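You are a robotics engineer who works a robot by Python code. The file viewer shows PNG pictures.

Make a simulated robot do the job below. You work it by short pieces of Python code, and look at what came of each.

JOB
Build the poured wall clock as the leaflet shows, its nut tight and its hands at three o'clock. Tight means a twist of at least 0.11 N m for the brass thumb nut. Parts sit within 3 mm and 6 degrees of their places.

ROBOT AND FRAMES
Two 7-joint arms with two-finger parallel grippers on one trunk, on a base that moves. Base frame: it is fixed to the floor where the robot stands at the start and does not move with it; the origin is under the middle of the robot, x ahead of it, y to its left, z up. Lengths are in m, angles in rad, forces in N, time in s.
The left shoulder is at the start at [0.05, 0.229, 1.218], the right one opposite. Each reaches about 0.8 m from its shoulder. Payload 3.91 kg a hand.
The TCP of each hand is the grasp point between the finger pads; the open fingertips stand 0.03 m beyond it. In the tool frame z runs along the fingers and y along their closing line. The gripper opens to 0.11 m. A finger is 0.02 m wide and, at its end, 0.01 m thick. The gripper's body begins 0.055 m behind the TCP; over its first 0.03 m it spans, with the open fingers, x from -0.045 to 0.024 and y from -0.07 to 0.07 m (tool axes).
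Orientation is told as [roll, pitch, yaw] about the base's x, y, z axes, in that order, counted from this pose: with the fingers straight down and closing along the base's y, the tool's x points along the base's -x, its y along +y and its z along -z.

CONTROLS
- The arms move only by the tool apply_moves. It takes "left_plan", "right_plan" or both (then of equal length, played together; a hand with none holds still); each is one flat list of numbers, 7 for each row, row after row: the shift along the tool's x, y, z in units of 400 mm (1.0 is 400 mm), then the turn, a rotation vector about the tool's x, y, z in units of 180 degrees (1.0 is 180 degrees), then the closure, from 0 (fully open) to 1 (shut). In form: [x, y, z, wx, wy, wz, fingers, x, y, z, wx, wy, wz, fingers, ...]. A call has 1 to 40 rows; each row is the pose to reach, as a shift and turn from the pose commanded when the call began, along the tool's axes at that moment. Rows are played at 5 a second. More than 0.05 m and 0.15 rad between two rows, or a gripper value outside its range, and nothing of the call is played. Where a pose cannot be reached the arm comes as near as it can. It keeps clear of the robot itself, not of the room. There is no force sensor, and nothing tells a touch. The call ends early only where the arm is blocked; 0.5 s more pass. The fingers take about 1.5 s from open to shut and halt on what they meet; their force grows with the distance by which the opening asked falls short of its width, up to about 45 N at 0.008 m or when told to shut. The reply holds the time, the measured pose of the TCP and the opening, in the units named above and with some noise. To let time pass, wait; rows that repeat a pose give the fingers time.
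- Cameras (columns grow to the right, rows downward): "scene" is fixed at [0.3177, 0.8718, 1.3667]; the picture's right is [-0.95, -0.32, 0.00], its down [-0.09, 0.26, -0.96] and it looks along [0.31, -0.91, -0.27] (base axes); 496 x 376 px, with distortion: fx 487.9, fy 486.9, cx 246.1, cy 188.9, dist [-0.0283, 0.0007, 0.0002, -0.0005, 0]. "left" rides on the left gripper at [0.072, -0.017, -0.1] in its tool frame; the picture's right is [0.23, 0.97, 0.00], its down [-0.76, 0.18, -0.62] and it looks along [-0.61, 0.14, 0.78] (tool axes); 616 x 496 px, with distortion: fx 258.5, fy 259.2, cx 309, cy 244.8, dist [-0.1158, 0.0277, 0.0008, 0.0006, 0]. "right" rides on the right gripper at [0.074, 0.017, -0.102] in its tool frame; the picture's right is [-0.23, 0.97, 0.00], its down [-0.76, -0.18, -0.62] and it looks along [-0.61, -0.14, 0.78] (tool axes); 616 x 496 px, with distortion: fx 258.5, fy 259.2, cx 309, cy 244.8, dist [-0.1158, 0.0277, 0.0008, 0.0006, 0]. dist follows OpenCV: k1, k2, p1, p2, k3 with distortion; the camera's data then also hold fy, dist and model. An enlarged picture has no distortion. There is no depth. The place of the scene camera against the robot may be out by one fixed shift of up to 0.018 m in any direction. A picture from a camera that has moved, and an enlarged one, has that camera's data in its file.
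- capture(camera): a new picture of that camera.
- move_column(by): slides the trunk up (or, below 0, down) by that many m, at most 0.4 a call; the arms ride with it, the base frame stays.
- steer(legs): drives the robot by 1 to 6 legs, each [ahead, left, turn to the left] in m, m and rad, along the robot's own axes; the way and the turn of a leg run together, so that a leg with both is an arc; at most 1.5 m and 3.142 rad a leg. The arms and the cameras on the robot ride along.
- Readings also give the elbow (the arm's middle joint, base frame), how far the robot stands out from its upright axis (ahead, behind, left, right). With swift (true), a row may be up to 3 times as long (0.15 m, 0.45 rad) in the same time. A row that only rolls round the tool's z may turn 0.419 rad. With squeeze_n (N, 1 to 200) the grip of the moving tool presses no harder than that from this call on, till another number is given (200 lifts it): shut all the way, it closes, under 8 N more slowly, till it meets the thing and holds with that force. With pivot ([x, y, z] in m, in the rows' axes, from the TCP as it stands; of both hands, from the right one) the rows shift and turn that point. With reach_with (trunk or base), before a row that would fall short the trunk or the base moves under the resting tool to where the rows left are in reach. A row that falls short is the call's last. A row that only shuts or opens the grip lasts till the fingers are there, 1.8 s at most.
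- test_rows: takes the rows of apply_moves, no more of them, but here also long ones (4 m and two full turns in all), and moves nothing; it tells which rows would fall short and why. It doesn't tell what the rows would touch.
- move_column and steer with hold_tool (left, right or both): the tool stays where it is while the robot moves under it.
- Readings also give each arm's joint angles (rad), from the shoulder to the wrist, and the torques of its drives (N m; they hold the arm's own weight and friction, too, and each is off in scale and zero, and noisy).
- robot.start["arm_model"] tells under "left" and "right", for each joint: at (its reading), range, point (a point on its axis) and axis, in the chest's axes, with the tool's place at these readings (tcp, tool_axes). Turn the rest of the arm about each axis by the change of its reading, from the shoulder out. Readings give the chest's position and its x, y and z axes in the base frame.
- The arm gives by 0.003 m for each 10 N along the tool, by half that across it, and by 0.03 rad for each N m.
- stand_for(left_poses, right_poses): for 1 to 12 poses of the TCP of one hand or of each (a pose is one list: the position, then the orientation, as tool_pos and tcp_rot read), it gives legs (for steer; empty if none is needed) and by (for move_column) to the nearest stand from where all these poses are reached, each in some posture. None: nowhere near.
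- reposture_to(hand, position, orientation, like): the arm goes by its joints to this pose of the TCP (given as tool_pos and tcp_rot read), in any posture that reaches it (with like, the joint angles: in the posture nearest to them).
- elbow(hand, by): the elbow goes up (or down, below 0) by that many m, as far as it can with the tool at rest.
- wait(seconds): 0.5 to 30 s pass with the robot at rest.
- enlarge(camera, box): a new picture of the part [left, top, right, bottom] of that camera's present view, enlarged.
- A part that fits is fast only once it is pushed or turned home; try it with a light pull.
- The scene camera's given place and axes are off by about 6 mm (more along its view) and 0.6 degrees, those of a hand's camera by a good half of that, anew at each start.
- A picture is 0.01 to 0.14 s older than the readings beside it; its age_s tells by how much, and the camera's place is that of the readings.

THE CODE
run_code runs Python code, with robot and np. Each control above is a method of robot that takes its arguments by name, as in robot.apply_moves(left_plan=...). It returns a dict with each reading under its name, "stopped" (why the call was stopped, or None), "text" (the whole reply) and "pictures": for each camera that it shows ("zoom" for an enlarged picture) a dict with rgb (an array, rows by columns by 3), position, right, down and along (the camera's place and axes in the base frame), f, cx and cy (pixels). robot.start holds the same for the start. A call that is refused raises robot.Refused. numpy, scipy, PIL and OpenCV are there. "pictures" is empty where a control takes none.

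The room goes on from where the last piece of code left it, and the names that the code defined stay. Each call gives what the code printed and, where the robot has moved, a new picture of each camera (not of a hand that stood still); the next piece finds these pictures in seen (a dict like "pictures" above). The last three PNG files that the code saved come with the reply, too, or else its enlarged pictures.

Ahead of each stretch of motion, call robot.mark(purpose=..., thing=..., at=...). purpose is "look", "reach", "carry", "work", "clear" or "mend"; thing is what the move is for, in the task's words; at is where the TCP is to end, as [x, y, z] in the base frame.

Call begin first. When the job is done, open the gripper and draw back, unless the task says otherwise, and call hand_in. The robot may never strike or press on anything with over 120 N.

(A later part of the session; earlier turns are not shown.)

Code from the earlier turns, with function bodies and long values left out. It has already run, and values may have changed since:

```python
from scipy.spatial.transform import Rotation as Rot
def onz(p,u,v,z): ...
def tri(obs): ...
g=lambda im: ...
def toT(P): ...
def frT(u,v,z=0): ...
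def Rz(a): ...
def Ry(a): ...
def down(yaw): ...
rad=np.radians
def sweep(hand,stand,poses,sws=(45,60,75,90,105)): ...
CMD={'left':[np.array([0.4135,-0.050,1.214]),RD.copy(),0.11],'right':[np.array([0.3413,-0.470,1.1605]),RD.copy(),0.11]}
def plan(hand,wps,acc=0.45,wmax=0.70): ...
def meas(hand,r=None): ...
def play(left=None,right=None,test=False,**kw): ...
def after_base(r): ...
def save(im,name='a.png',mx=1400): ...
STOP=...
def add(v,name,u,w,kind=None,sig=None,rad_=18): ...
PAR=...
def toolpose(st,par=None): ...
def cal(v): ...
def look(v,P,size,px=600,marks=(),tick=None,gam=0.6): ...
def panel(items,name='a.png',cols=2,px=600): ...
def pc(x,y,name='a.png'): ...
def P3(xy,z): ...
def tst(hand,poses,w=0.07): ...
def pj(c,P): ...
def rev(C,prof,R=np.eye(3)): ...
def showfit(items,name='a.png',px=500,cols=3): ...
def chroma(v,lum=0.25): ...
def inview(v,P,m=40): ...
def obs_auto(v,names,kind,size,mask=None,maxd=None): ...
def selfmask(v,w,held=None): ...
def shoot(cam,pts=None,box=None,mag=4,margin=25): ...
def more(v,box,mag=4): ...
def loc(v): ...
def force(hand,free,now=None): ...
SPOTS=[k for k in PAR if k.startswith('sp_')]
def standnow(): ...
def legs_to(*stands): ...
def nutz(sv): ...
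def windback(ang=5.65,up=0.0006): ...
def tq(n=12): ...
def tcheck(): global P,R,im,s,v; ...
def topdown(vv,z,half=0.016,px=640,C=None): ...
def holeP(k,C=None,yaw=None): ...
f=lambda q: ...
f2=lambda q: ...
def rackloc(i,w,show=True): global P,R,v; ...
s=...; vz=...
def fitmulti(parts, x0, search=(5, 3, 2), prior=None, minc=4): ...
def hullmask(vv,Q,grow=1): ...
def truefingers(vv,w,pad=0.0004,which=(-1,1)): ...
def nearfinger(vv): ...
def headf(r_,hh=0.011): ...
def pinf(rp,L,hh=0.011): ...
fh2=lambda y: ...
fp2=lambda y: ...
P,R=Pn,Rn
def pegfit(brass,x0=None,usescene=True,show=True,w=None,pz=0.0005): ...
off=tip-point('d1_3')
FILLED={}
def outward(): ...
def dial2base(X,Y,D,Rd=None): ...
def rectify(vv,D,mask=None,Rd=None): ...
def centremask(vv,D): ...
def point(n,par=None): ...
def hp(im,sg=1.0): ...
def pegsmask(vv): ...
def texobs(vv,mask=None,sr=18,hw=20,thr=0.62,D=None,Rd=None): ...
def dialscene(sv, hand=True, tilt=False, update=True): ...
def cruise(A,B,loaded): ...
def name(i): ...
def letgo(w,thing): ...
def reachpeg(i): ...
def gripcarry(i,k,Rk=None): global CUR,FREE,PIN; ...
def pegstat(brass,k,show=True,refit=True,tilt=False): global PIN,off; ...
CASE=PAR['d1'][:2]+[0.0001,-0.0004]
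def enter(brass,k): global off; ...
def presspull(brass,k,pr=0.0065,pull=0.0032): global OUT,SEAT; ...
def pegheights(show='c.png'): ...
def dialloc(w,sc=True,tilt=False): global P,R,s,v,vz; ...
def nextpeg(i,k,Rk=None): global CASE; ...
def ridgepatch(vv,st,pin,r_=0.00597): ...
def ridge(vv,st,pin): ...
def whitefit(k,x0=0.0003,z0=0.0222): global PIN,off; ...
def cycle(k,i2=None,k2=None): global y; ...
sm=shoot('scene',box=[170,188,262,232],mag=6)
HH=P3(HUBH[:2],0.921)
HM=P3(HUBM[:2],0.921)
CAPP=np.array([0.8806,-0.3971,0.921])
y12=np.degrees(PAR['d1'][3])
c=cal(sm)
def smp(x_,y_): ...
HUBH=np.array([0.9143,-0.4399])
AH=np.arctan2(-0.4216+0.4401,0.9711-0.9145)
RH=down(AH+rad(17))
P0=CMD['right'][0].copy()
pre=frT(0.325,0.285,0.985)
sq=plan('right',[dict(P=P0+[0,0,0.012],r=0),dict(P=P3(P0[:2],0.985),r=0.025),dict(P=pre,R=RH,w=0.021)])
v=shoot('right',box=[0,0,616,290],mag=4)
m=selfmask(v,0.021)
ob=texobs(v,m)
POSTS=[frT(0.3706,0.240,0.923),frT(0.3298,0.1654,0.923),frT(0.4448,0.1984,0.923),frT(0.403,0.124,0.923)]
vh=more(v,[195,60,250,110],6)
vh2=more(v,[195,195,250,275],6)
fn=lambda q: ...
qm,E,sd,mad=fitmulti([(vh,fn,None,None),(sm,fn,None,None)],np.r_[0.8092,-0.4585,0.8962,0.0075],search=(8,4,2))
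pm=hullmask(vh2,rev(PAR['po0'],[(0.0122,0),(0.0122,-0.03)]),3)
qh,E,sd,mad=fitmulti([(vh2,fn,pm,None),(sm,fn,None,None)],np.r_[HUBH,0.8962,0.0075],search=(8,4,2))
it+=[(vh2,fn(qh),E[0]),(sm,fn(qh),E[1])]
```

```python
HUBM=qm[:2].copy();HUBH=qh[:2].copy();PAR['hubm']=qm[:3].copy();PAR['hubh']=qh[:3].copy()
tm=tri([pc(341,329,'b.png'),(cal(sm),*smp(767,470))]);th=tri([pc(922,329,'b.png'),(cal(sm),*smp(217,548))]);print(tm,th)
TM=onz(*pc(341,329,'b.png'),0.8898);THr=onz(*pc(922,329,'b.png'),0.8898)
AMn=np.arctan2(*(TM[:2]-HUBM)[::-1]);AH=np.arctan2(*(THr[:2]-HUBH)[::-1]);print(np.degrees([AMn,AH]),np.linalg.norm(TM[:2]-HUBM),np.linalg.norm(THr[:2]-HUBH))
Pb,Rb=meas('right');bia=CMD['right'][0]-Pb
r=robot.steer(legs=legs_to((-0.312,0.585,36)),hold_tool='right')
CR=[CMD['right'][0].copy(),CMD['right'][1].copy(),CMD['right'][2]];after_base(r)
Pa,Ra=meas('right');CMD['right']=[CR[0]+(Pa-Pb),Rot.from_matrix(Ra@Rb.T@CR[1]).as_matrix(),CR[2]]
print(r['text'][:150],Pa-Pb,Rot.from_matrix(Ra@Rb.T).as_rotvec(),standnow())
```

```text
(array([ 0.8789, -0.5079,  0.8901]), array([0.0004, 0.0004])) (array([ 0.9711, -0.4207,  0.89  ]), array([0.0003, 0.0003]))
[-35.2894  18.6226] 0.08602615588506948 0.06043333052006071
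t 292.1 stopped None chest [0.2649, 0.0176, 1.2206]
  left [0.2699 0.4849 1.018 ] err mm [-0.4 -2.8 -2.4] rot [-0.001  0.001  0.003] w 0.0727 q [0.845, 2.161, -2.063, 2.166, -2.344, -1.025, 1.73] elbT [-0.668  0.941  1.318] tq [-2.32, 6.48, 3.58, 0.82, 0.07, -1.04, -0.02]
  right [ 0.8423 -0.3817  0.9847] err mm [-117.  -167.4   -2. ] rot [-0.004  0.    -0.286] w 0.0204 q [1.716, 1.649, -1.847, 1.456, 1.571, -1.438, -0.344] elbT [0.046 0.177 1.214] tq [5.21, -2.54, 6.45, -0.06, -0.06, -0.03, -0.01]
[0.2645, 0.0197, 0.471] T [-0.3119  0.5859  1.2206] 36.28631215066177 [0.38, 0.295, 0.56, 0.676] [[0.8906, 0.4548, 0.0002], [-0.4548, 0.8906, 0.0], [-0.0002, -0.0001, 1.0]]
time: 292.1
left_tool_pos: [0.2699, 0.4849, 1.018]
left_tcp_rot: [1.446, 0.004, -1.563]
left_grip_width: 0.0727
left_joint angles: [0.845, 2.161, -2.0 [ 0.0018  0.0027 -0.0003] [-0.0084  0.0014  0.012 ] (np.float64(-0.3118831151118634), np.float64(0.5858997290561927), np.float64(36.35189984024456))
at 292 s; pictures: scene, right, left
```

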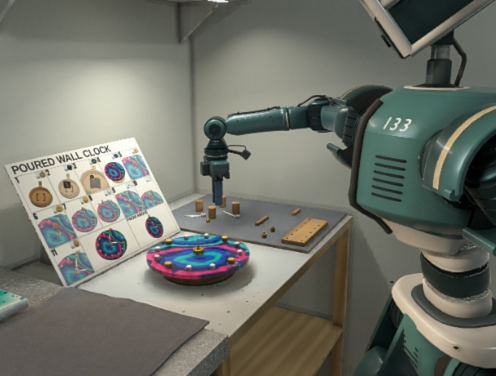

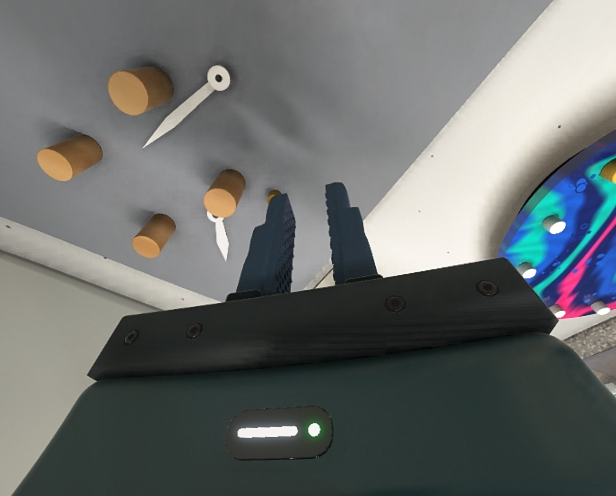

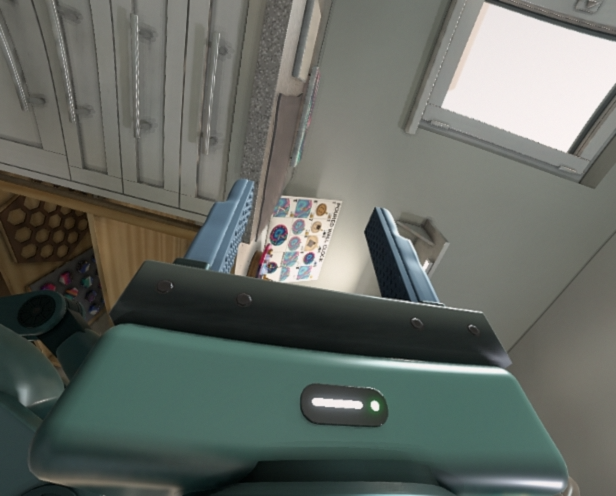

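```python
ONMAT={'hubm','hubh'}
def matloc(w,show=True,extra=None,box=[0,0,616,290]):
    global v,P,R
    v=shoot('right',box=box,mag=4);m=selfmask(v,w);it=[];got=[]
    if extra is not None: P,R=STOP[v['stop']][1];m|=extra(v)
    c=cal(v);things=[('po%d'%j,0.0119) for j in range(4)]+[(n,0.0074) for n in sorted(ONMAT) if n!='cap']
    shp=lambda n,r_,xy:rev([xy[0],xy[1],PAR[n][2]],[(r_-0.0004,0),(r_,-0.0004),(r_,0.8882-PAR[n][2])])
    for n,r_ in things:
        Pp=PAR[n]
        if not inview(v,Pp,25): continue
        u_,w_=pj(c,Pp)[0]
        if m[int(w_),int(u_)]: continue
        mk=m.copy()
        for n2,r2 in things:
            if n2!=n and np.linalg.norm(PAR[n2]-c['position'])<np.linalg.norm(Pp-c['position']) and inview(v,PAR[n2],-200): mk|=hullmask(v,shp(n2,r2+0.001,PAR[n2]),3)
        fn=lambda q:shp(n,r_,q)
        q,E,sd,mad=fitmulti([(chroma(v) if n[0]=='p' else v,fn,mk,None)],Pp[:2],search=(14,7,3),prior=[0.01,0.01])
        q,E,sd,mad=fitmulti([(v,fn,mk,None)],q,search=(3,2),prior=[0.01,0.01])
        if len(E[0])<80 or mad>0.8: continue
        add(v,n,*pj(c,[q[0],q[1],Pp[2]])[0],sig=0.7);got.append(n);it.append((dict(c,rgb=v['rgb']),fn(q),E[0]))
    for i_ in it: i_[0].pop('stop',None)
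    sp=obs_auto(v,SPOTS,'spot',0.005,m);loc(v);P,R=toolpose(v['stop'])
    print(got,sp,'cmd-true',np.round(1000*(CMD['right'][0]-P),2),'rot',np.round(np.degrees(Rot.from_matrix(CMD['right'][1]@R.T).as_rotvec()),2))
    if show: showfit(it,'a.png',px=250,cols=6)
matloc(0.021)
CMD['right'][0]=P.copy();CMD['right'][1]=R.copy()
DH=rad(15);RH=down(AH+DH);GH=P3(HUBH,0.8884+0.0018+0.03)-RH@[0.003,0,0];print(GH,RH.T@(P3(HUBH,0.8966)-GH))
RHP=down(PAR['d1'][3]-np.pi/2+DH)
tst('right',[(GH+[0,0,0.04],RH),(GH,RH),(GH+[0,0,0.075],RH),(P3((GH[:2]+CASE)/2,1.005),down(AH+DH-rad(60))),(P3(CASE,1.005),RHP),(P3(CASE,0.965),RHP),(P3(CASE,0.965),RHP@Rz(rad(4)))],0.02)
```

```text
view R192 (1354, 2806, 3)
pose corr [-0.   0.1 -0.6 -0.2 -0.5 -0.4]
['po0', 'po1', 'po2', 'po3', 'hubm'] ['sp_q', 'sp_t', 'sp_p'] cmd-true [4.35 1.03 0.6 ] rot [-0.25  0.12  0.01]
[ 0.9171 -0.4384  0.9202] [ 0.003  -0.      0.0236]
every row is in reach
at 292 s; pictures: scene, a.png
```

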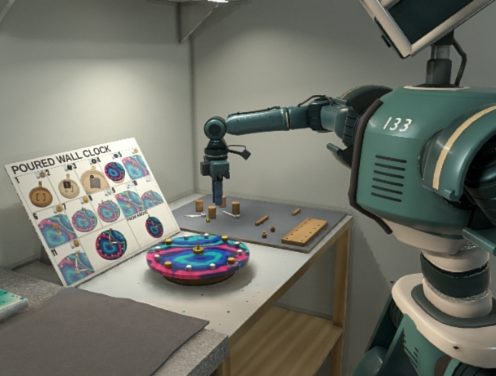

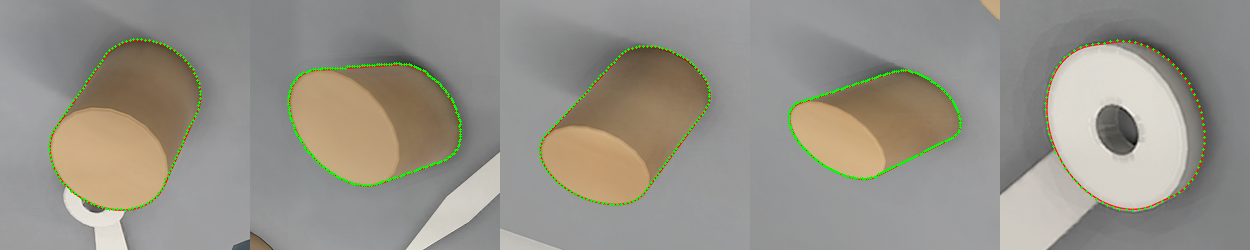

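```python
robot.mark(purpose='reach',thing='hour hand',at=[float(x) for x in GH])
r=play(right=plan('right',[dict(P=P3(GH[:2],0.975),R=RH,w=0.022,r=0.02),dict(P=P3(GH[:2],0.958),v=0.08)]))
matloc(0.022);print('hub in tool',np.round(1000*R.T@(PAR['hubh']-P),2),'post in tool',np.round(1000*R.T@(PAR['po0']-P),1))
```

```text
t 293.5 stopped None chest [0.2651, 0.0178, 1.2206]
  right [ 0.9187 -0.4381  0.9568] err mm [ 1.6  0.3 -1.2] rot [-0.002 -0.001 -0.005] w 0.0213 q [1.546, 1.344, -1.868, 0.796, 1.794, -1.339, -0.684] elbT [0.113 0.247 1.211] tq [8.25, 0.56, 4.44, -0.69, -0.15, 0.11, 0.04]
  extra {"right joints allow a turn about the tool's z of": [3.665, -2.269]}
view R193 (1354, 2806, 3)
pose corr [-0.1 -0.1 -0.   0.2  0.3  1.1]
['po0', 'po2', 'po3', 'hubh'] ['sp_q', 'sp_p'] cmd-true [-0.3  -0.36  0.77] rot [0.08 0.04 0.15]
hub in tool [ 3.43 -0.05 60.66] post in tool [26.6 22.  33.7]
at 293 s; pictures: scene, right, a.png
```

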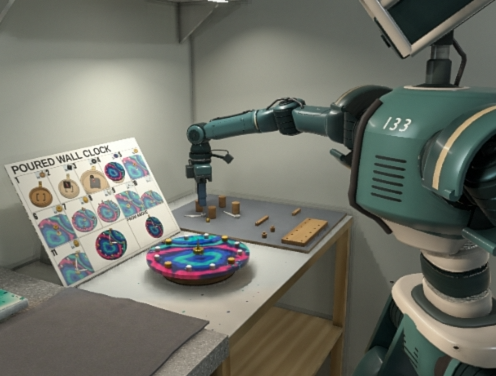

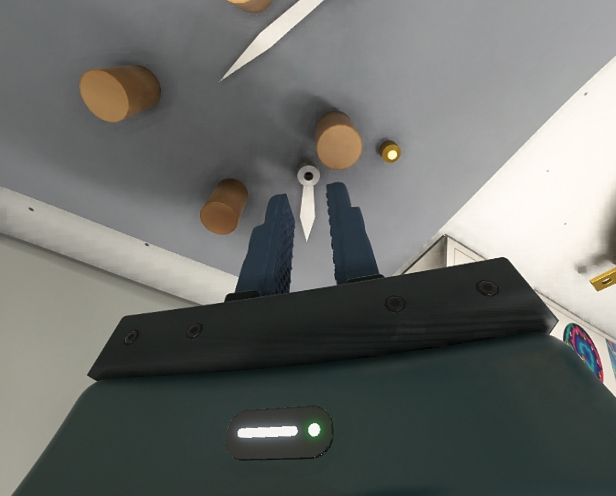

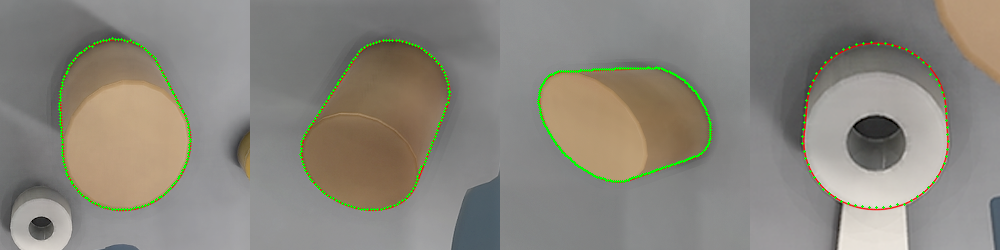

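```python
vc=more(v,[365,130,415,175],6);v193=v
fn=lambda q:rev([q[0],q[1],0.8884],[(q[2],0),(q[2],q[3]),(q[4],q[5])])
qc,E,sd,mad=fitmulti([(chroma(vc),fn,None,None),(chroma(sm),fn,None,None)],[0.8806,-0.3971,0.006,0.009,0.003,0.012],search=(8,4,2),prior=[.01,.01,.001,.002,.002,.002])
qc,E,sd,mad=fitmulti([(vc,fn,None,None),(sm,fn,None,None)],qc,search=(3,2),prior=[.01,.01,.001,.002,.002,.002]);print('cap',np.round(qc,4),mad)
showfit([(vc,fn(qc),E[0]),(sm,fn(qc),E[1])],'b.png',px=400)
P0=CMD['right'][0].copy();d_=GH-P
r=play(right=plan('right',[dict(P=P0+d_+[0,0,0.0003],v=0.06)]))
matloc(0.022);print('hub in tool',np.round(1000*R.T@(PAR['hubh']-P),2),'post in tool',np.round(1000*R.T@(PAR['po0']-P),1))
```

```text
cap [ 0.8812 -0.3964  0.006   0.0084  0.0058  0.0087] 0.20547139414691173
t 294.7 stopped None chest [0.265, 0.0176, 1.2206]
  right [ 0.9171 -0.4398  0.9195] err mm [ 0.3 -1.1 -1.8] rot [ 0.001 -0.002 -0.002] w 0.0213 q [1.417, 1.299, -1.864, 0.731, 1.88, -1.248, -0.723] elbT [0.114 0.254 1.198] tq [8.73, 2.48, 3.92, -1.2, -0.15, -0.01, 0.06]
  extra {"right joints allow a turn about the tool's z of": [3.665, -2.269]}
view R194 (1354, 2806, 3)
pose corr [-0.1 -0.3 -0.2 -0.2  0.3  0.2]
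['po0', 'po2', 'po3', 'hubh'] ['sp_q'] cmd-true [-0.13  0.7   1.78] rot [0.07 0.08 0.14]
hub in tool [ 2.29  0.82 22.91] post in tool [25.5 22.8 -4.1]
at 295 s; pictures: scene, right, b.png, a.png
```

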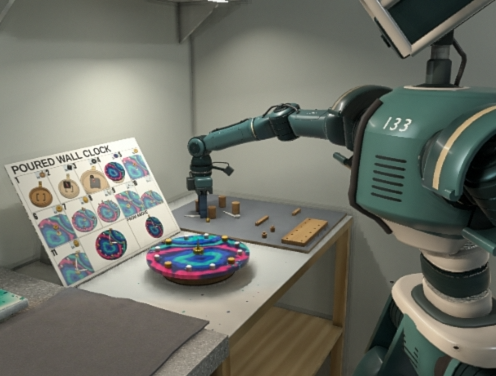

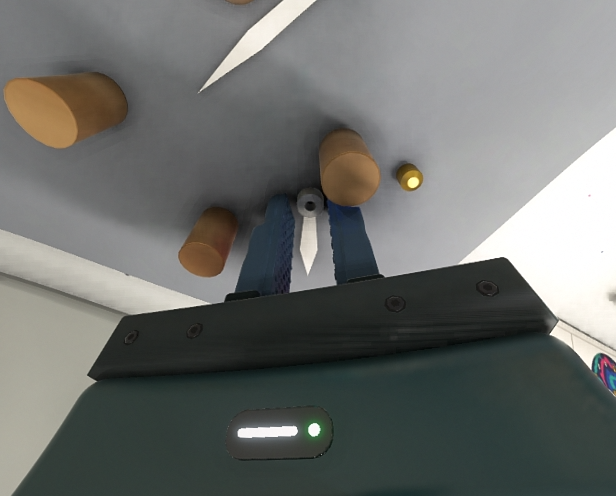

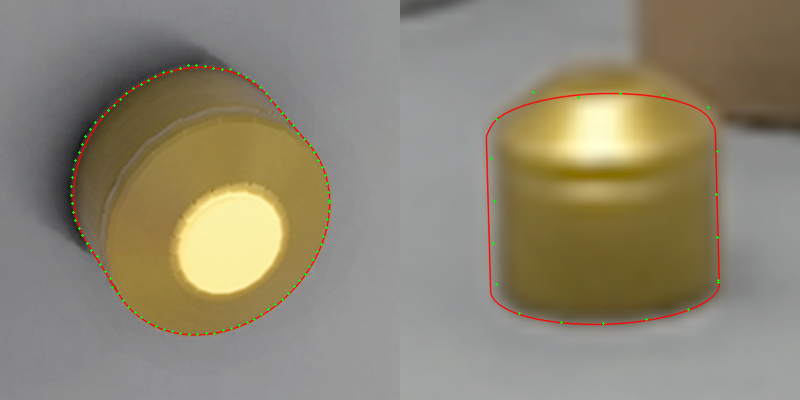

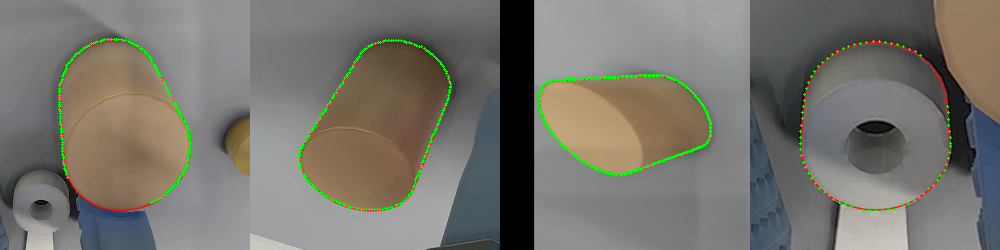

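```python
d_=R.T@(PAR['hubh']-P)-[0.003,0,0.0237];Pg=CMD['right'][0]+R@d_
r=play(right=[(Pg,RH,0.019),(Pg,RH,0.0)],squeeze_n=200)
assert 0.012<r['right_grip_width']<0.0155
vg=shoot('right',box=[262,160,360,290],mag=6)
CASE=PAR['d1'][:2]+Rz(PAR['d1'][3]-rad(-20.24))[:2,:2]@[0.0001,-0.0004]
RHP=down(PAR['d1'][3]-np.pi/2+DH);HIN=np.array([0.003,0,0.0237])
tgt=P3(CASE,0.9965)-RHP@[0.003,0,0]
robot.mark(purpose='carry',thing='hour hand',at=[float(x) for x in tgt-[0,0,0.032]])
sq=plan('right',[dict(P=Pg+[0,0,0.04],v=0.1,r=0),dict(P=P3(Pg[:2],1.005),R=down(AH+DH-rad(8)),r=0.035),dict(P=P3(tgt[:2],1.01),R=RHP,r=0.012),dict(P=tgt,v=0.06)],wmax=0.72)
r=play(right=sq);ONMAT.discard('hubh');FREE=r
save(g(vg['rgb']),'a.png')
```

```text
t 295.4 stopped None chest [0.2651, 0.0177, 1.2206]
  right [ 0.917  -0.4379  0.9223] err mm [ 0.1 -0.3  0.2] rot [ 0.001 -0.002 -0.002] w 0.0134 q [1.424, 1.306, -1.862, 0.747, 1.871, -1.25, -0.712] elbT [0.118 0.251 1.201] tq [8.4, 2.33, 4.15, -1.7, -0.06, -0.01, -0.02]
  extra {"right joints allow a turn about the tool's z of": [3.665, -2.269]}
view R195 (802, 635, 3)
t 299.8 stopped None chest [0.2647, 0.017, 1.2214]
  right [ 0.7745 -0.0961  0.9968] err mm [0.1 0.7 0.3] rot [-0.004  0.004  0.002] w 0.0132 q [1.719, 1.239, -1.857, 1.974, 1.559, -1.422, 2.819] elbT [0.13  0.272 1.23 ] tq [9.11, -1.63, 6.29, 0.03, -0.18, 0.09, -0.03]
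  extra {"right joints allow a turn about the tool's z of": [0.175, -5.76]}
at 300 s; pictures: scene, right, a.png
```

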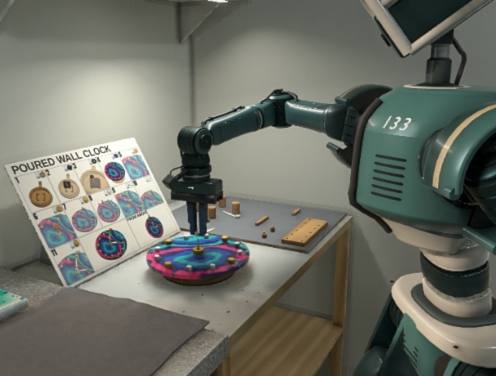

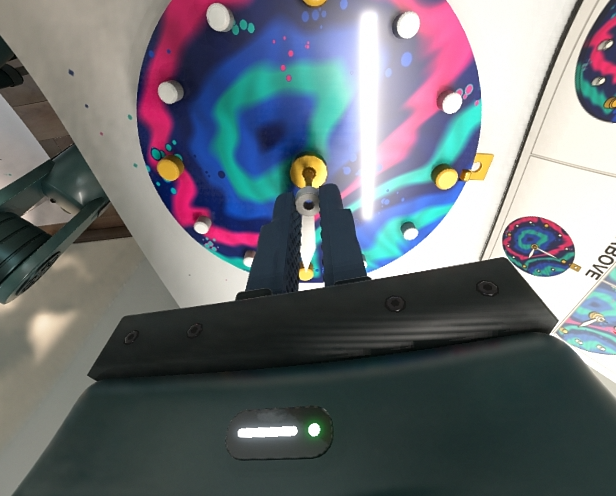

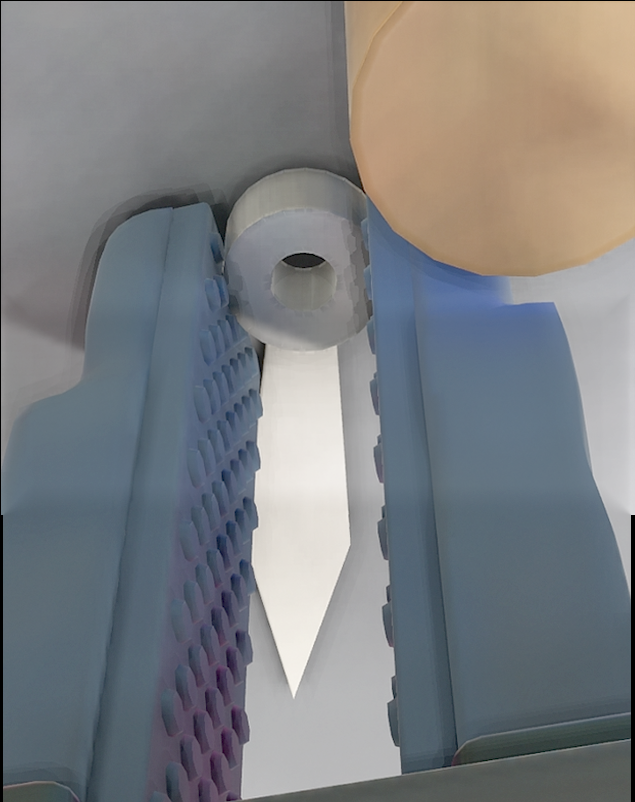

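```python
HH_=0.0082
def hubshape(q,r_=0.00745,tilt=0.0): return rev([0,0,0],[(r_-0.0004,0),(r_,-0.0004),(r_,-HH_+0.0003),(r_-0.0003,-HH_)])@(R@Ry(tilt)@np.diag([-1,1,-1])).T+P+R@q[:3]
def handloc(bladedir,L,tilt=False,extra_scene=None):
    # dial from the scene, tool from the dial's pattern; the blade is masked out
    global v,vz,s,P,R
    v=shoot('right',box=[40,0,576,295],mag=4);vz=more(v,[262,160,360,290],6);P,R=STOP[v['stop']][1]
    s=shoot('scene',box=[140,205,260,285],mag=6);y=dialscene(s,tilt=tilt)
    hb=P+R@[0.003,0,0.03];u_=np.array([np.cos(bladedir),np.sin(bladedir),0]);n_=np.array([-u_[1],u_[0],0])
    m=selfmask(v,0.016)|hullmask(v,rev(P+R@[0,0,0.021],[(0.012,0),(0.012,-0.013)]),2)|hullmask(v,np.array([hb+u_*a+n_*b_ for a in(0,L+0.003) for b_ in(-.008,.008)]),2)
    ob=texobs(v,m)
    for i,uv,_ in ob: add(v,'tx_%d'%i,*uv,sig=0.5)
    loc(v);P,R=toolpose(v['stop'])
    print('tex',len(ob),'cmd-true',np.round(1000*(CMD['right'][0]-P),2),'tool z',np.round(np.degrees(R[:2,2]),2))
def hubfit(x0,rh,tilt=0.0):
    mz=truefingers(vz,0.013,which=nearfinger(vz));ms=truefingers(s,0.0135,which=nearfinger(s))
    fh=lambda q:hubshape(q,tilt=tilt);fo=lambda q:rev([0,0,0],[(rh,0)])@(R@Ry(tilt)).T+P+R@q[:3]
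    x=np.array(x0)
    x,E,sd,mad=fitmulti([(vz,fh,mz,None),(vz,fo,None,None)],x,search=(9,5,3),prior=[0.003,0.0002,0.00002])
    parts=[(vz,fh,mz,None),(vz,fo,None,None),(s,fh,ms,None)]
    x,E,sd,mad=fitmulti(parts,x,search=(3,2),prior=[0.002,0.0002,0.001])
    print('hub top in tool',np.round(1000*x,2),'mad %.2f'%mad,[len(e_) for e_ in E]);showfit([(p_[0],p_[1](x),e_) for p_,e_ in zip(parts,E)],'a.png',px=450);return x
A3=PAR['d1'][3]-np.pi/2
handloc(A3,0.06);HIN=hubfit(HIN,0.003)
hb=P+R@HIN;tipg=hb+0.0604*np.array([np.cos(A3),np.sin(A3),0])-[0,0,0.0066]
panel([(vz,tipg,0.025,[tipg]),(s,tipg,0.025,[tipg]),(s,hb-[0,0,0.012],0.05),(vz,hb,0.04)],'b.png')
```

```text
view R196 (1364, 2452, 3)
view S197 (489, 735, 3)
dial: moved mm [ 0.01  0.   -0.  ] yaw -17.78 tilt [-0. -0.] n tex 17 rings 0 mad 0.08
pose corr [ 0.2 -0.5  0.1  0.3  0.4 -0.9]
tex 26 cmd-true [-0.31  0.48 -0.46] tool z [-0.18 -0.2 ]
hub top in tool [ 3.57  0.24 22.56] mad 0.25 [257, 131, 50]
at 300 s; pictures: a.png, b.png
```

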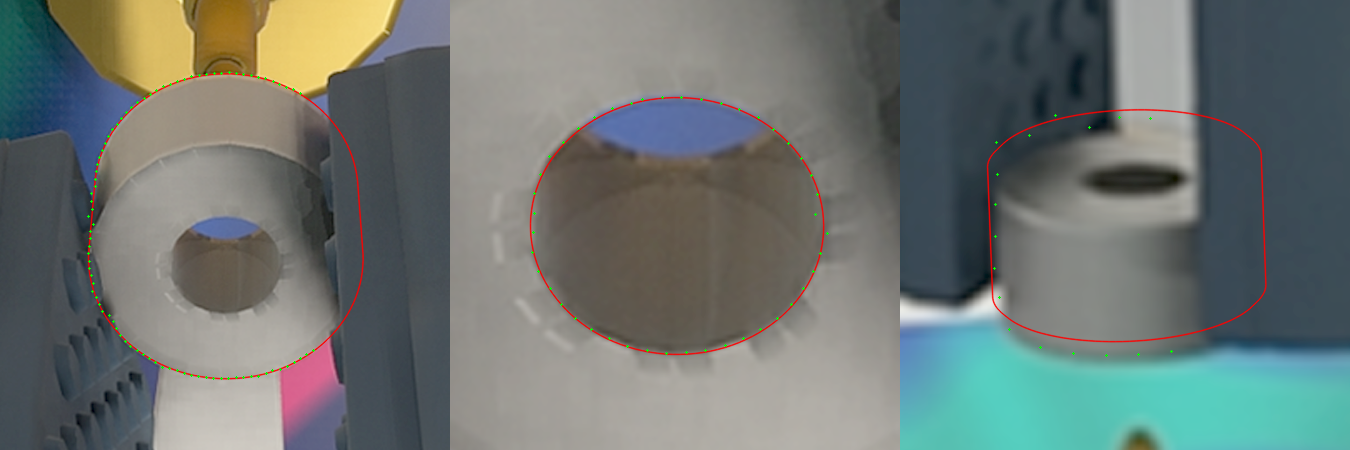

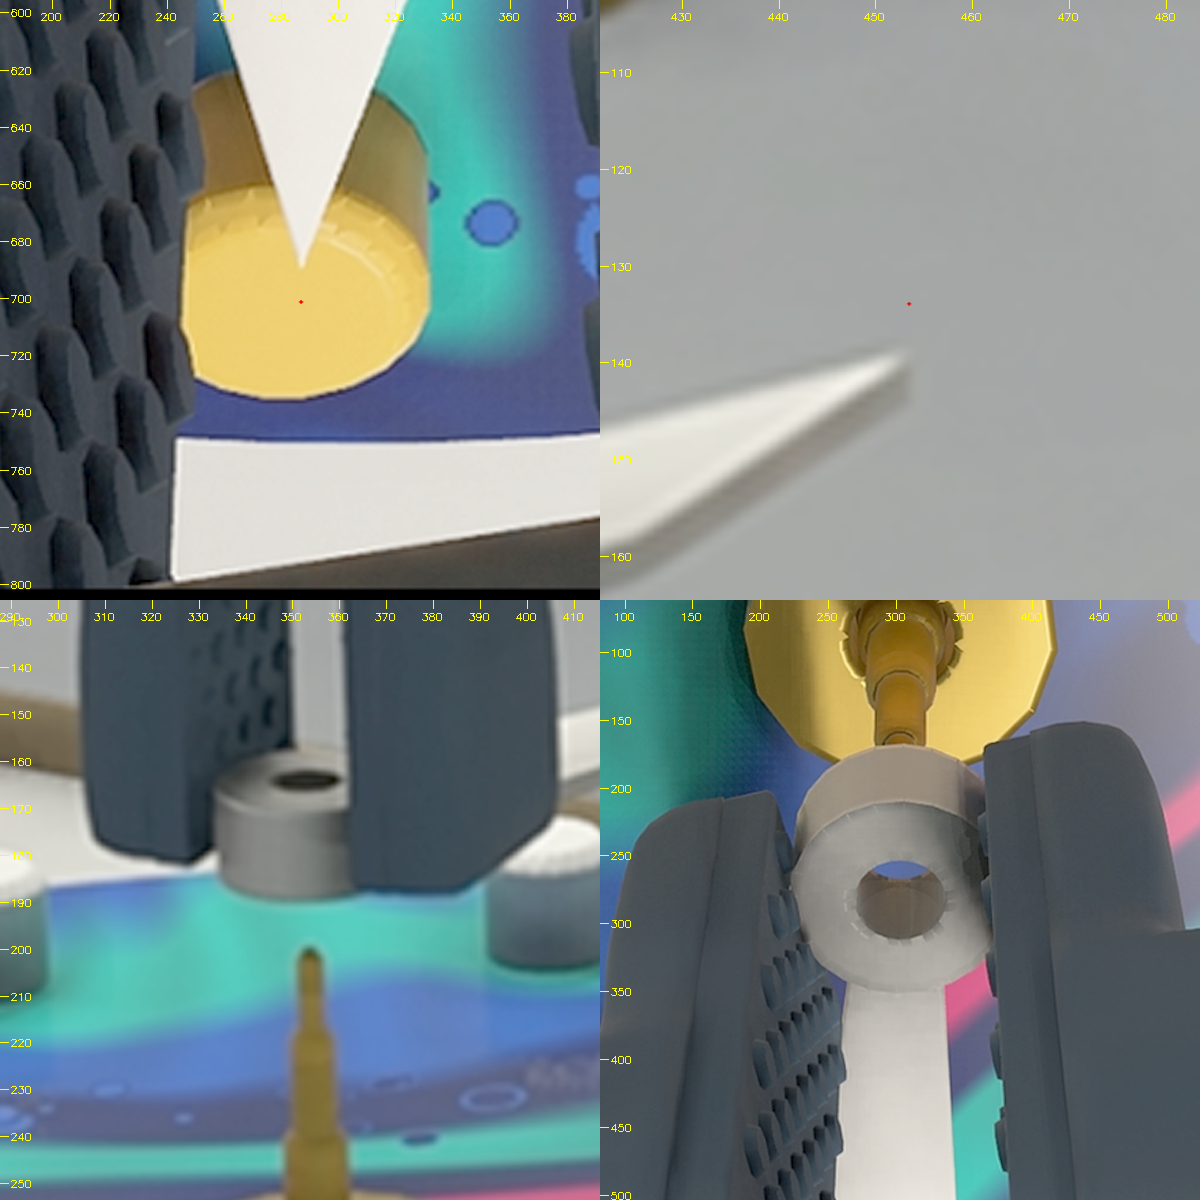

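```python
def hubfit(x0,rh,r_=0.0074,free=True):
    mz=truefingers(vz,0.013,which=nearfinger(vz));ms=truefingers(s,0.0135,which=nearfinger(s))
    fh=lambda q:hubshape(q,q[3]);fo=lambda q:rev([0,0,0],[(q[4],0)])@R.T+P+R@q[:3];fs=lambda q:hubshape(q,0.0074)
    x=np.r_[x0,r_,rh]
    x,E,sd,mad=fitmulti([(vz,fh,mz,None),(vz,fo,None,None)],x,search=(9,5,3),prior=[0.003,0.0002,0.000005,0.0003,0.0003])
    parts=[(vz,fh,mz,None),(vz,fo,None,None),(s,fs,ms,None)]
    x,E,sd,mad=fitmulti(parts,x,search=(3,2),prior=[0.002,0.0003,0.001,0.0003,0.0003])
    print('hub top in tool',np.round(1000*x,2),'mad %.2f'%mad,[len(e_) for e_ in E]);showfit([(p_[0],p_[1](x),e_) for p_,e_ in zip(parts,E)],'a.png',px=450);return x[:3]
HIN=hubfit([0.003,0,0.0238],0.003)
hb=P+R@HIN
tp=tri([pc(302,269,'b.png'),pc(908,354,'b.png')]);print('tip',tp,'dir',np.degrees(np.arctan2(*(tp[0]-hb)[1::-1])),'want',np.degrees(A3),'dz',1000*(tp[0]-hb)[2])
# shaft axis from both cameras
fsh=lambda q:rev([q[0],q[1],0.0],[(0.0027,0.9408),(0.0027,0.9335)]);fs2=lambda q:rev([q[0],q[1],0.0],[(0.0019,0.9495),(0.0019,0.942)])
kp=lambda p,n:np.abs(n[:,1])<0.35
q,E,sd,mad=fitmulti([(s,fsh,None,kp),(s,fs2,None,kp),(vz,fsh,None,kp),(vz,fs2,None,kp)],CASE,search=(4,2),prior=[0.0003,0.0003]);print('shaft',q,1000*(q-CASE),1000*sd,mad)
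print('hub bottom - shaft',1000*(P+R@(HIN+[0,0,HH_])-np.r_[CASE,0.958]))
```

```text
hub top in tool [ 2.71  0.04 24.11  7.58  3.03] mad 0.24 [257, 131, 51]
tip (array([ 0.7566, -0.1515,  0.9656]), array([0.0001, 0.0001])) dir -107.73043630330406 want -107.78620821840218 dz -7.224333326741106
shaft [ 0.7747 -0.0941] [ 0.2053 -0.2295] [0.0166 0.0475] 0.4013769224686712
hub bottom - shaft [ 0.2272 -0.8901  6.6407]
at 300 s; pictures: a.png
```

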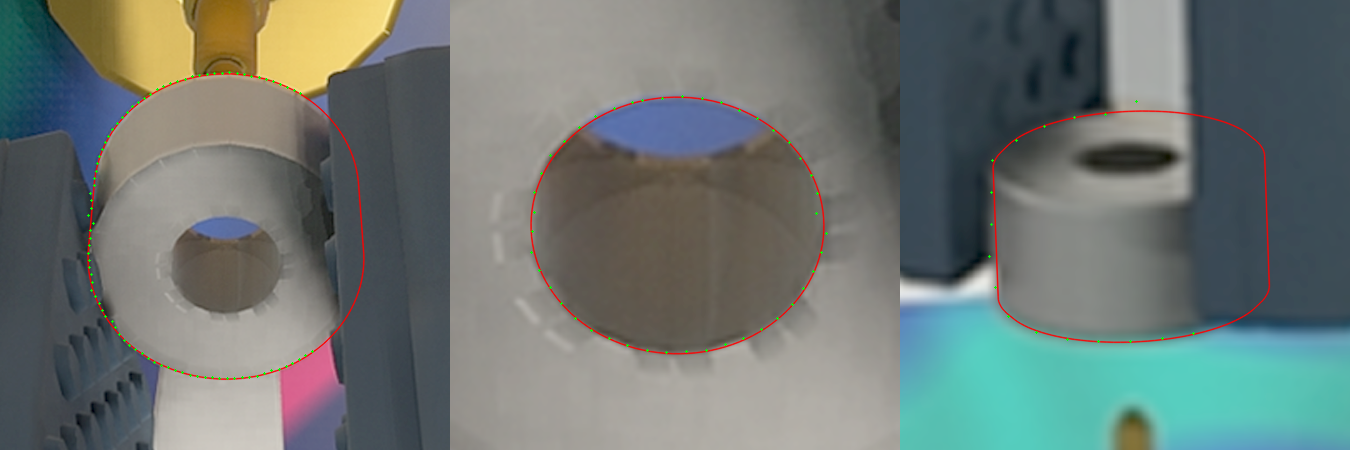

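```python
CASE=CASE+[0.00015,-0.0001];SHD=Rz(-PAR['d1'][3])[:2,:2]@(CASE-PAR['d1'][:2])
def hubstat(bd,L,zref,show=True,tilt=False):
    global off,CASE
    handloc(bd,L,tilt);CASE=PAR['d1'][:2]+Rz(PAR['d1'][3])[:2,:2]@SHD
    off=P+R@(HIN+[0,0,HH_])-np.r_[CASE,zref];print('hub bottom - seat',np.round(1000*off,2),'force',force('right',FREE)[0])
    if show: showfit([(vz,hubshape(HIN,0.00755),None),(s,hubshape(HIN),None)],'a.png',px=450);save(look(s,np.r_[CASE,0.942],0.05,600)[0],'b.png')
off=P+R@(HIN+[0,0,HH_])-np.r_[CASE,0.933];P0=CMD['right'][0].copy()
r=play(right=plan('right',[dict(P=P0-[off[0],off[1],0.006],v=0.04,r=0.002),dict(P=P0-[off[0],off[1],off[2]-0.0103],v=0.04)]))
hubstat(A3,0.06,0.933)
```

```text
t 300.8 stopped None chest [0.2646, 0.0171, 1.2214]
  right [ 0.7743 -0.0956  0.9754] err mm [-0.   0.5  0.2] rot [-0.004  0.003  0.002] w 0.0132 q [1.67, 1.229, -1.873, 1.963, 1.522, -1.37, 2.826] elbT [0.13  0.272 1.229] tq [9.12, -1.33, 6.37, 0.14, -0.14, 0.09, -0.03]
  extra {"right joints allow a turn about the tool's z of": [0.175, -5.76]}
view R198 (1364, 2452, 3)
view S199 (489, 735, 3)
dial: moved mm [ 0.01  0.01 -0.  ] yaw -17.77 tilt [-0. -0.] n tex 15 rings 0 mad 0.08
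pose corr [ 0.6 -0.1  0.2 -0.2  0.   0.1]
tex 26 cmd-true [-0.23  0.06 -0.19] tool z [-0.12 -0.2 ]
hub bottom - seat [-0.05  0.42 10.03] force [ 0.5  0.5 -0.4]
at 301 s; pictures: scene, right, a.png, b.png
```

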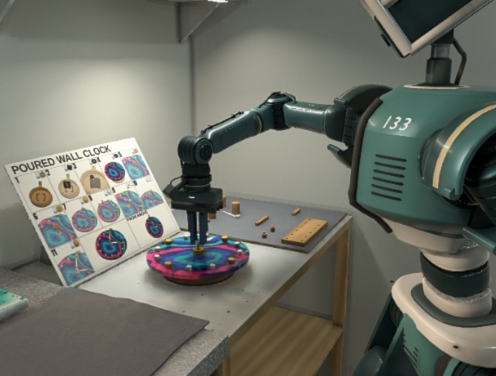

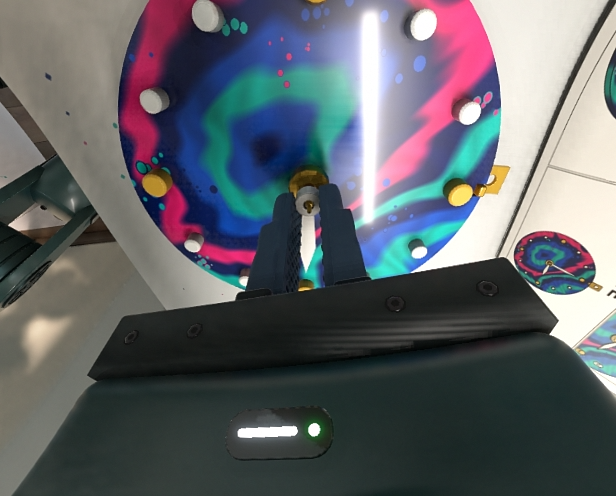

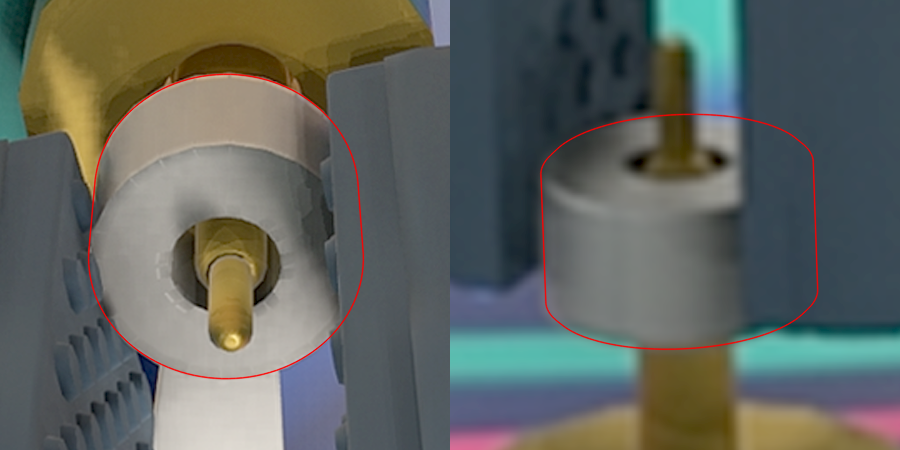

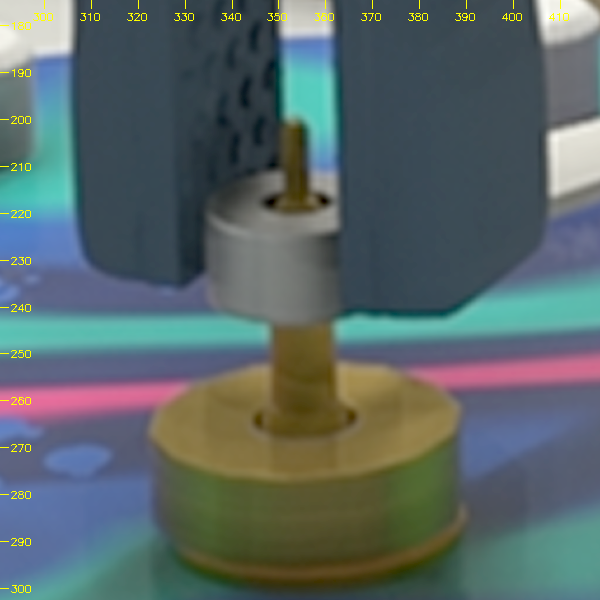

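```python
robot.mark(purpose='work',thing='hour hand',at=[float(x) for x in P-[0,0,0.010]])
P0=CMD['right'][0].copy();dxy=np.array([0.0002,-0.0004,0])
r=play(right=plan('right',[dict(P=P0+dxy-[0,0,0.001],v=0.02,r=0),dict(P=P0+dxy-[0,0,0.0065],v=0.02)]))
hubstat(A3,0.06,0.933)
```

```text
t 301.6 stopped None chest [0.2646, 0.017, 1.2214]
  right [ 0.7747 -0.0967  0.9688] err mm [ 0.2 -0.2  0.1] rot [-0.006  0.003  0.002] w 0.0132 q [1.655, 1.223, -1.876, 1.958, 1.511, -1.356, 2.826] elbT [0.132 0.273 1.226] tq [9.43, -1.24, 6.32, 0.66, -0.11, 0.21, 0.02]
  extra {"right joints allow a turn about the tool's z of": [0.175, -5.76]}
view R200 (1364, 2452, 3)
view S201 (489, 735, 3)
dial: moved mm [0.   0.02 0.  ] yaw -17.77 tilt [-0. -0.] n tex 15 rings 0 mad 0.09
pose corr [ 0.1 -0.   0.  -0.1 -0.4 -0.6]
tex 27 cmd-true [-0.21 -0.13 -0.13] tool z [-0.1  -0.28]
hub bottom - seat [0.14 0.14 3.46] force [ 1.9  0.4 -0.6]
at 302 s; pictures: scene, right, a.png, b.png
```

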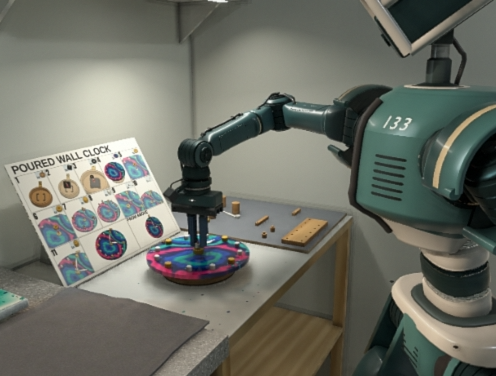

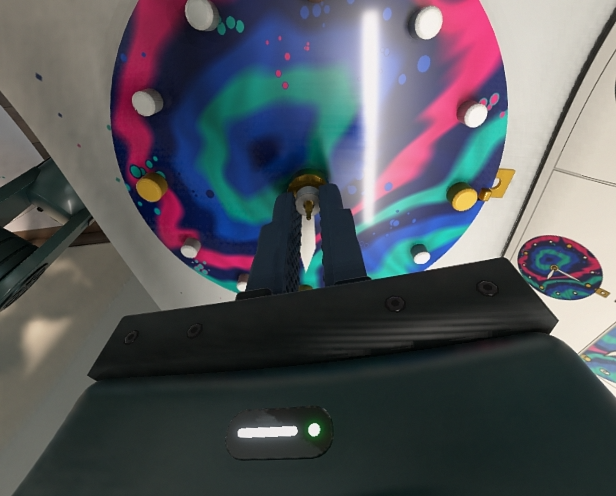

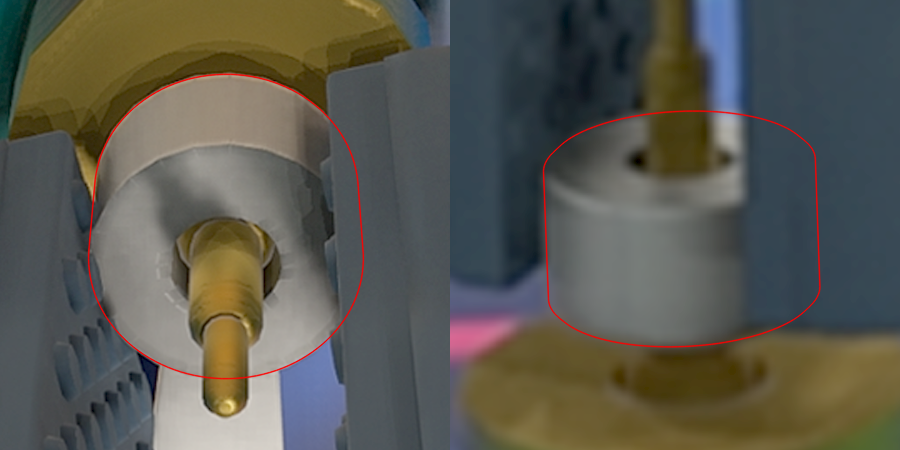

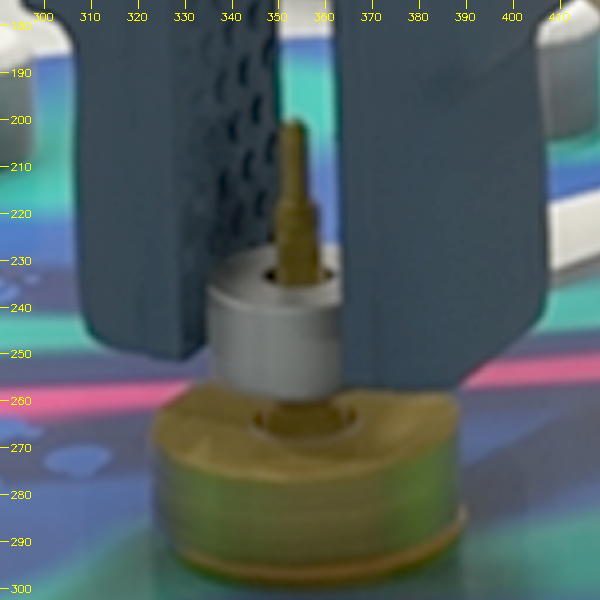

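```python
P0=CMD['right'][0].copy();OUT=outward();SEAT=P0-[0,0,off[2]];pr=0.006
r=play(right=plan('right',[dict(P=SEAT,v=0.02,r=0),dict(P=SEAT-[0,0,pr]-0.28*pr*OUT,v=0.015)]))
hubstat(A3,0.06,0.933);s_pr=s;off_pr=off.copy()
```

```text
t 302.5 stopped None chest [0.2642, 0.0178, 1.221]
  right [ 0.7753 -0.0968  0.9652] err mm [ 2.4 -0.   6. ] rot [-0.006 -0.004  0.001] w 0.0132 q [1.646, 1.223, -1.878, 1.958, 1.499, -1.346, 2.831] elbT [0.131 0.274 1.226] tq [4.57, -1.54, 3.57, 1.38, 0.48, 1.01, -0.02]
  extra {"right joints allow a turn about the tool's z of": [0.175, -5.76]}
view R202 (1364, 2452, 3)
view S203 (489, 735, 3)
dial: moved mm [-0.06  0.16 -0.  ] yaw -17.79 tilt [-0. -0.] n tex 14 rings 0 mad 0.18
pose corr [-0.1 -0.3  0.6 -0.4  0.8 -0. ]
tex 27 cmd-true [-1.57 -0.21 -6.52] tool z [ 0.2  -0.32]
hub bottom - seat [ 0.08 -0.28  0.38] force [ 3.1 -2.1 11.7]
at 303 s; pictures: scene, right, a.png, b.png
```

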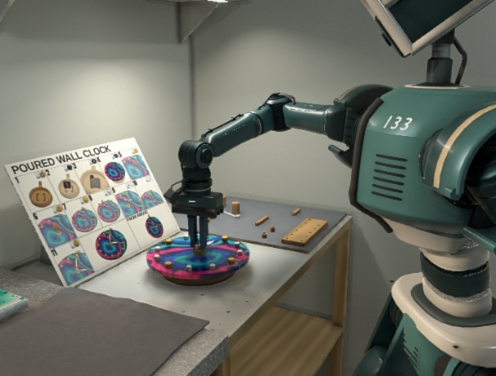

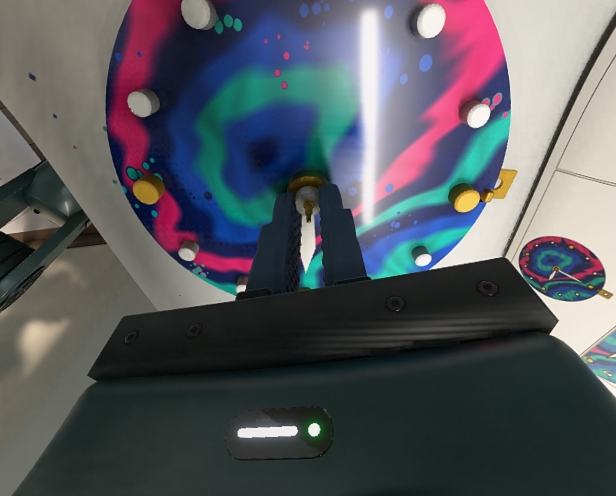

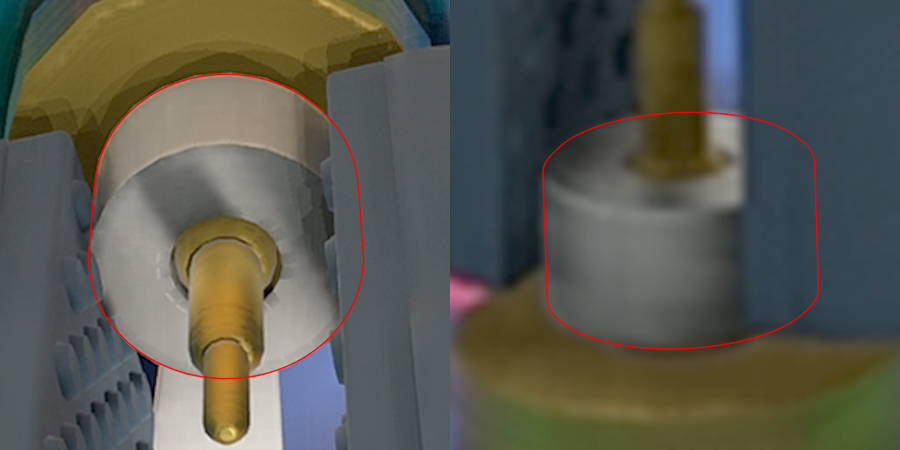

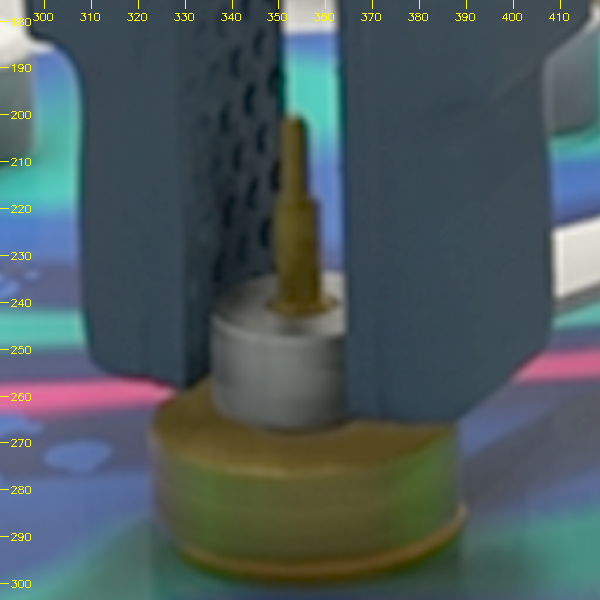

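```python
r=play(right=plan('right',[dict(P=SEAT+[0,0,0.0026]+0.0005*OUT,v=0.03)]))
hubstat(A3,0.06,0.933);print('rise mm',round(1000*(off[2]-off_pr[2]),2))
```

```text
t 303.1 stopped None chest [0.2652, 0.0174, 1.221]
  right [ 0.7756 -0.0967  0.9653] err mm [ 0.6 -0.3 -2.5] rot [-0.006  0.007  0.003] w 0.0132 q [1.646, 1.223, -1.874, 1.957, 1.508, -1.353, 2.824] elbT [0.134 0.273 1.224] tq [11.31, -1.4, 8.21, 0.37, -0.04, 0.4, -0.02]
  extra {"right joints allow a turn about the tool's z of": [0.175, -5.76]}
view R204 (1364, 2452, 3)
view S205 (489, 735, 3)
dial: moved mm [0.1  0.03 0.  ] yaw -17.79 tilt [-0. -0.] n tex 14 rings 0 mad 0.12
pose corr [-0.1  0.7  0.6  1.6 -1.1 -1.3]
tex 27 cmd-true [-0.08 -0.34  1.16] tool z [-0.24 -0.15]
hub bottom - seat [0.39 0.32 1.31] force [ 0.5 -0.2 -5.8]
rise mm 0.92
at 303 s; pictures: scene, a.png, b.png
```

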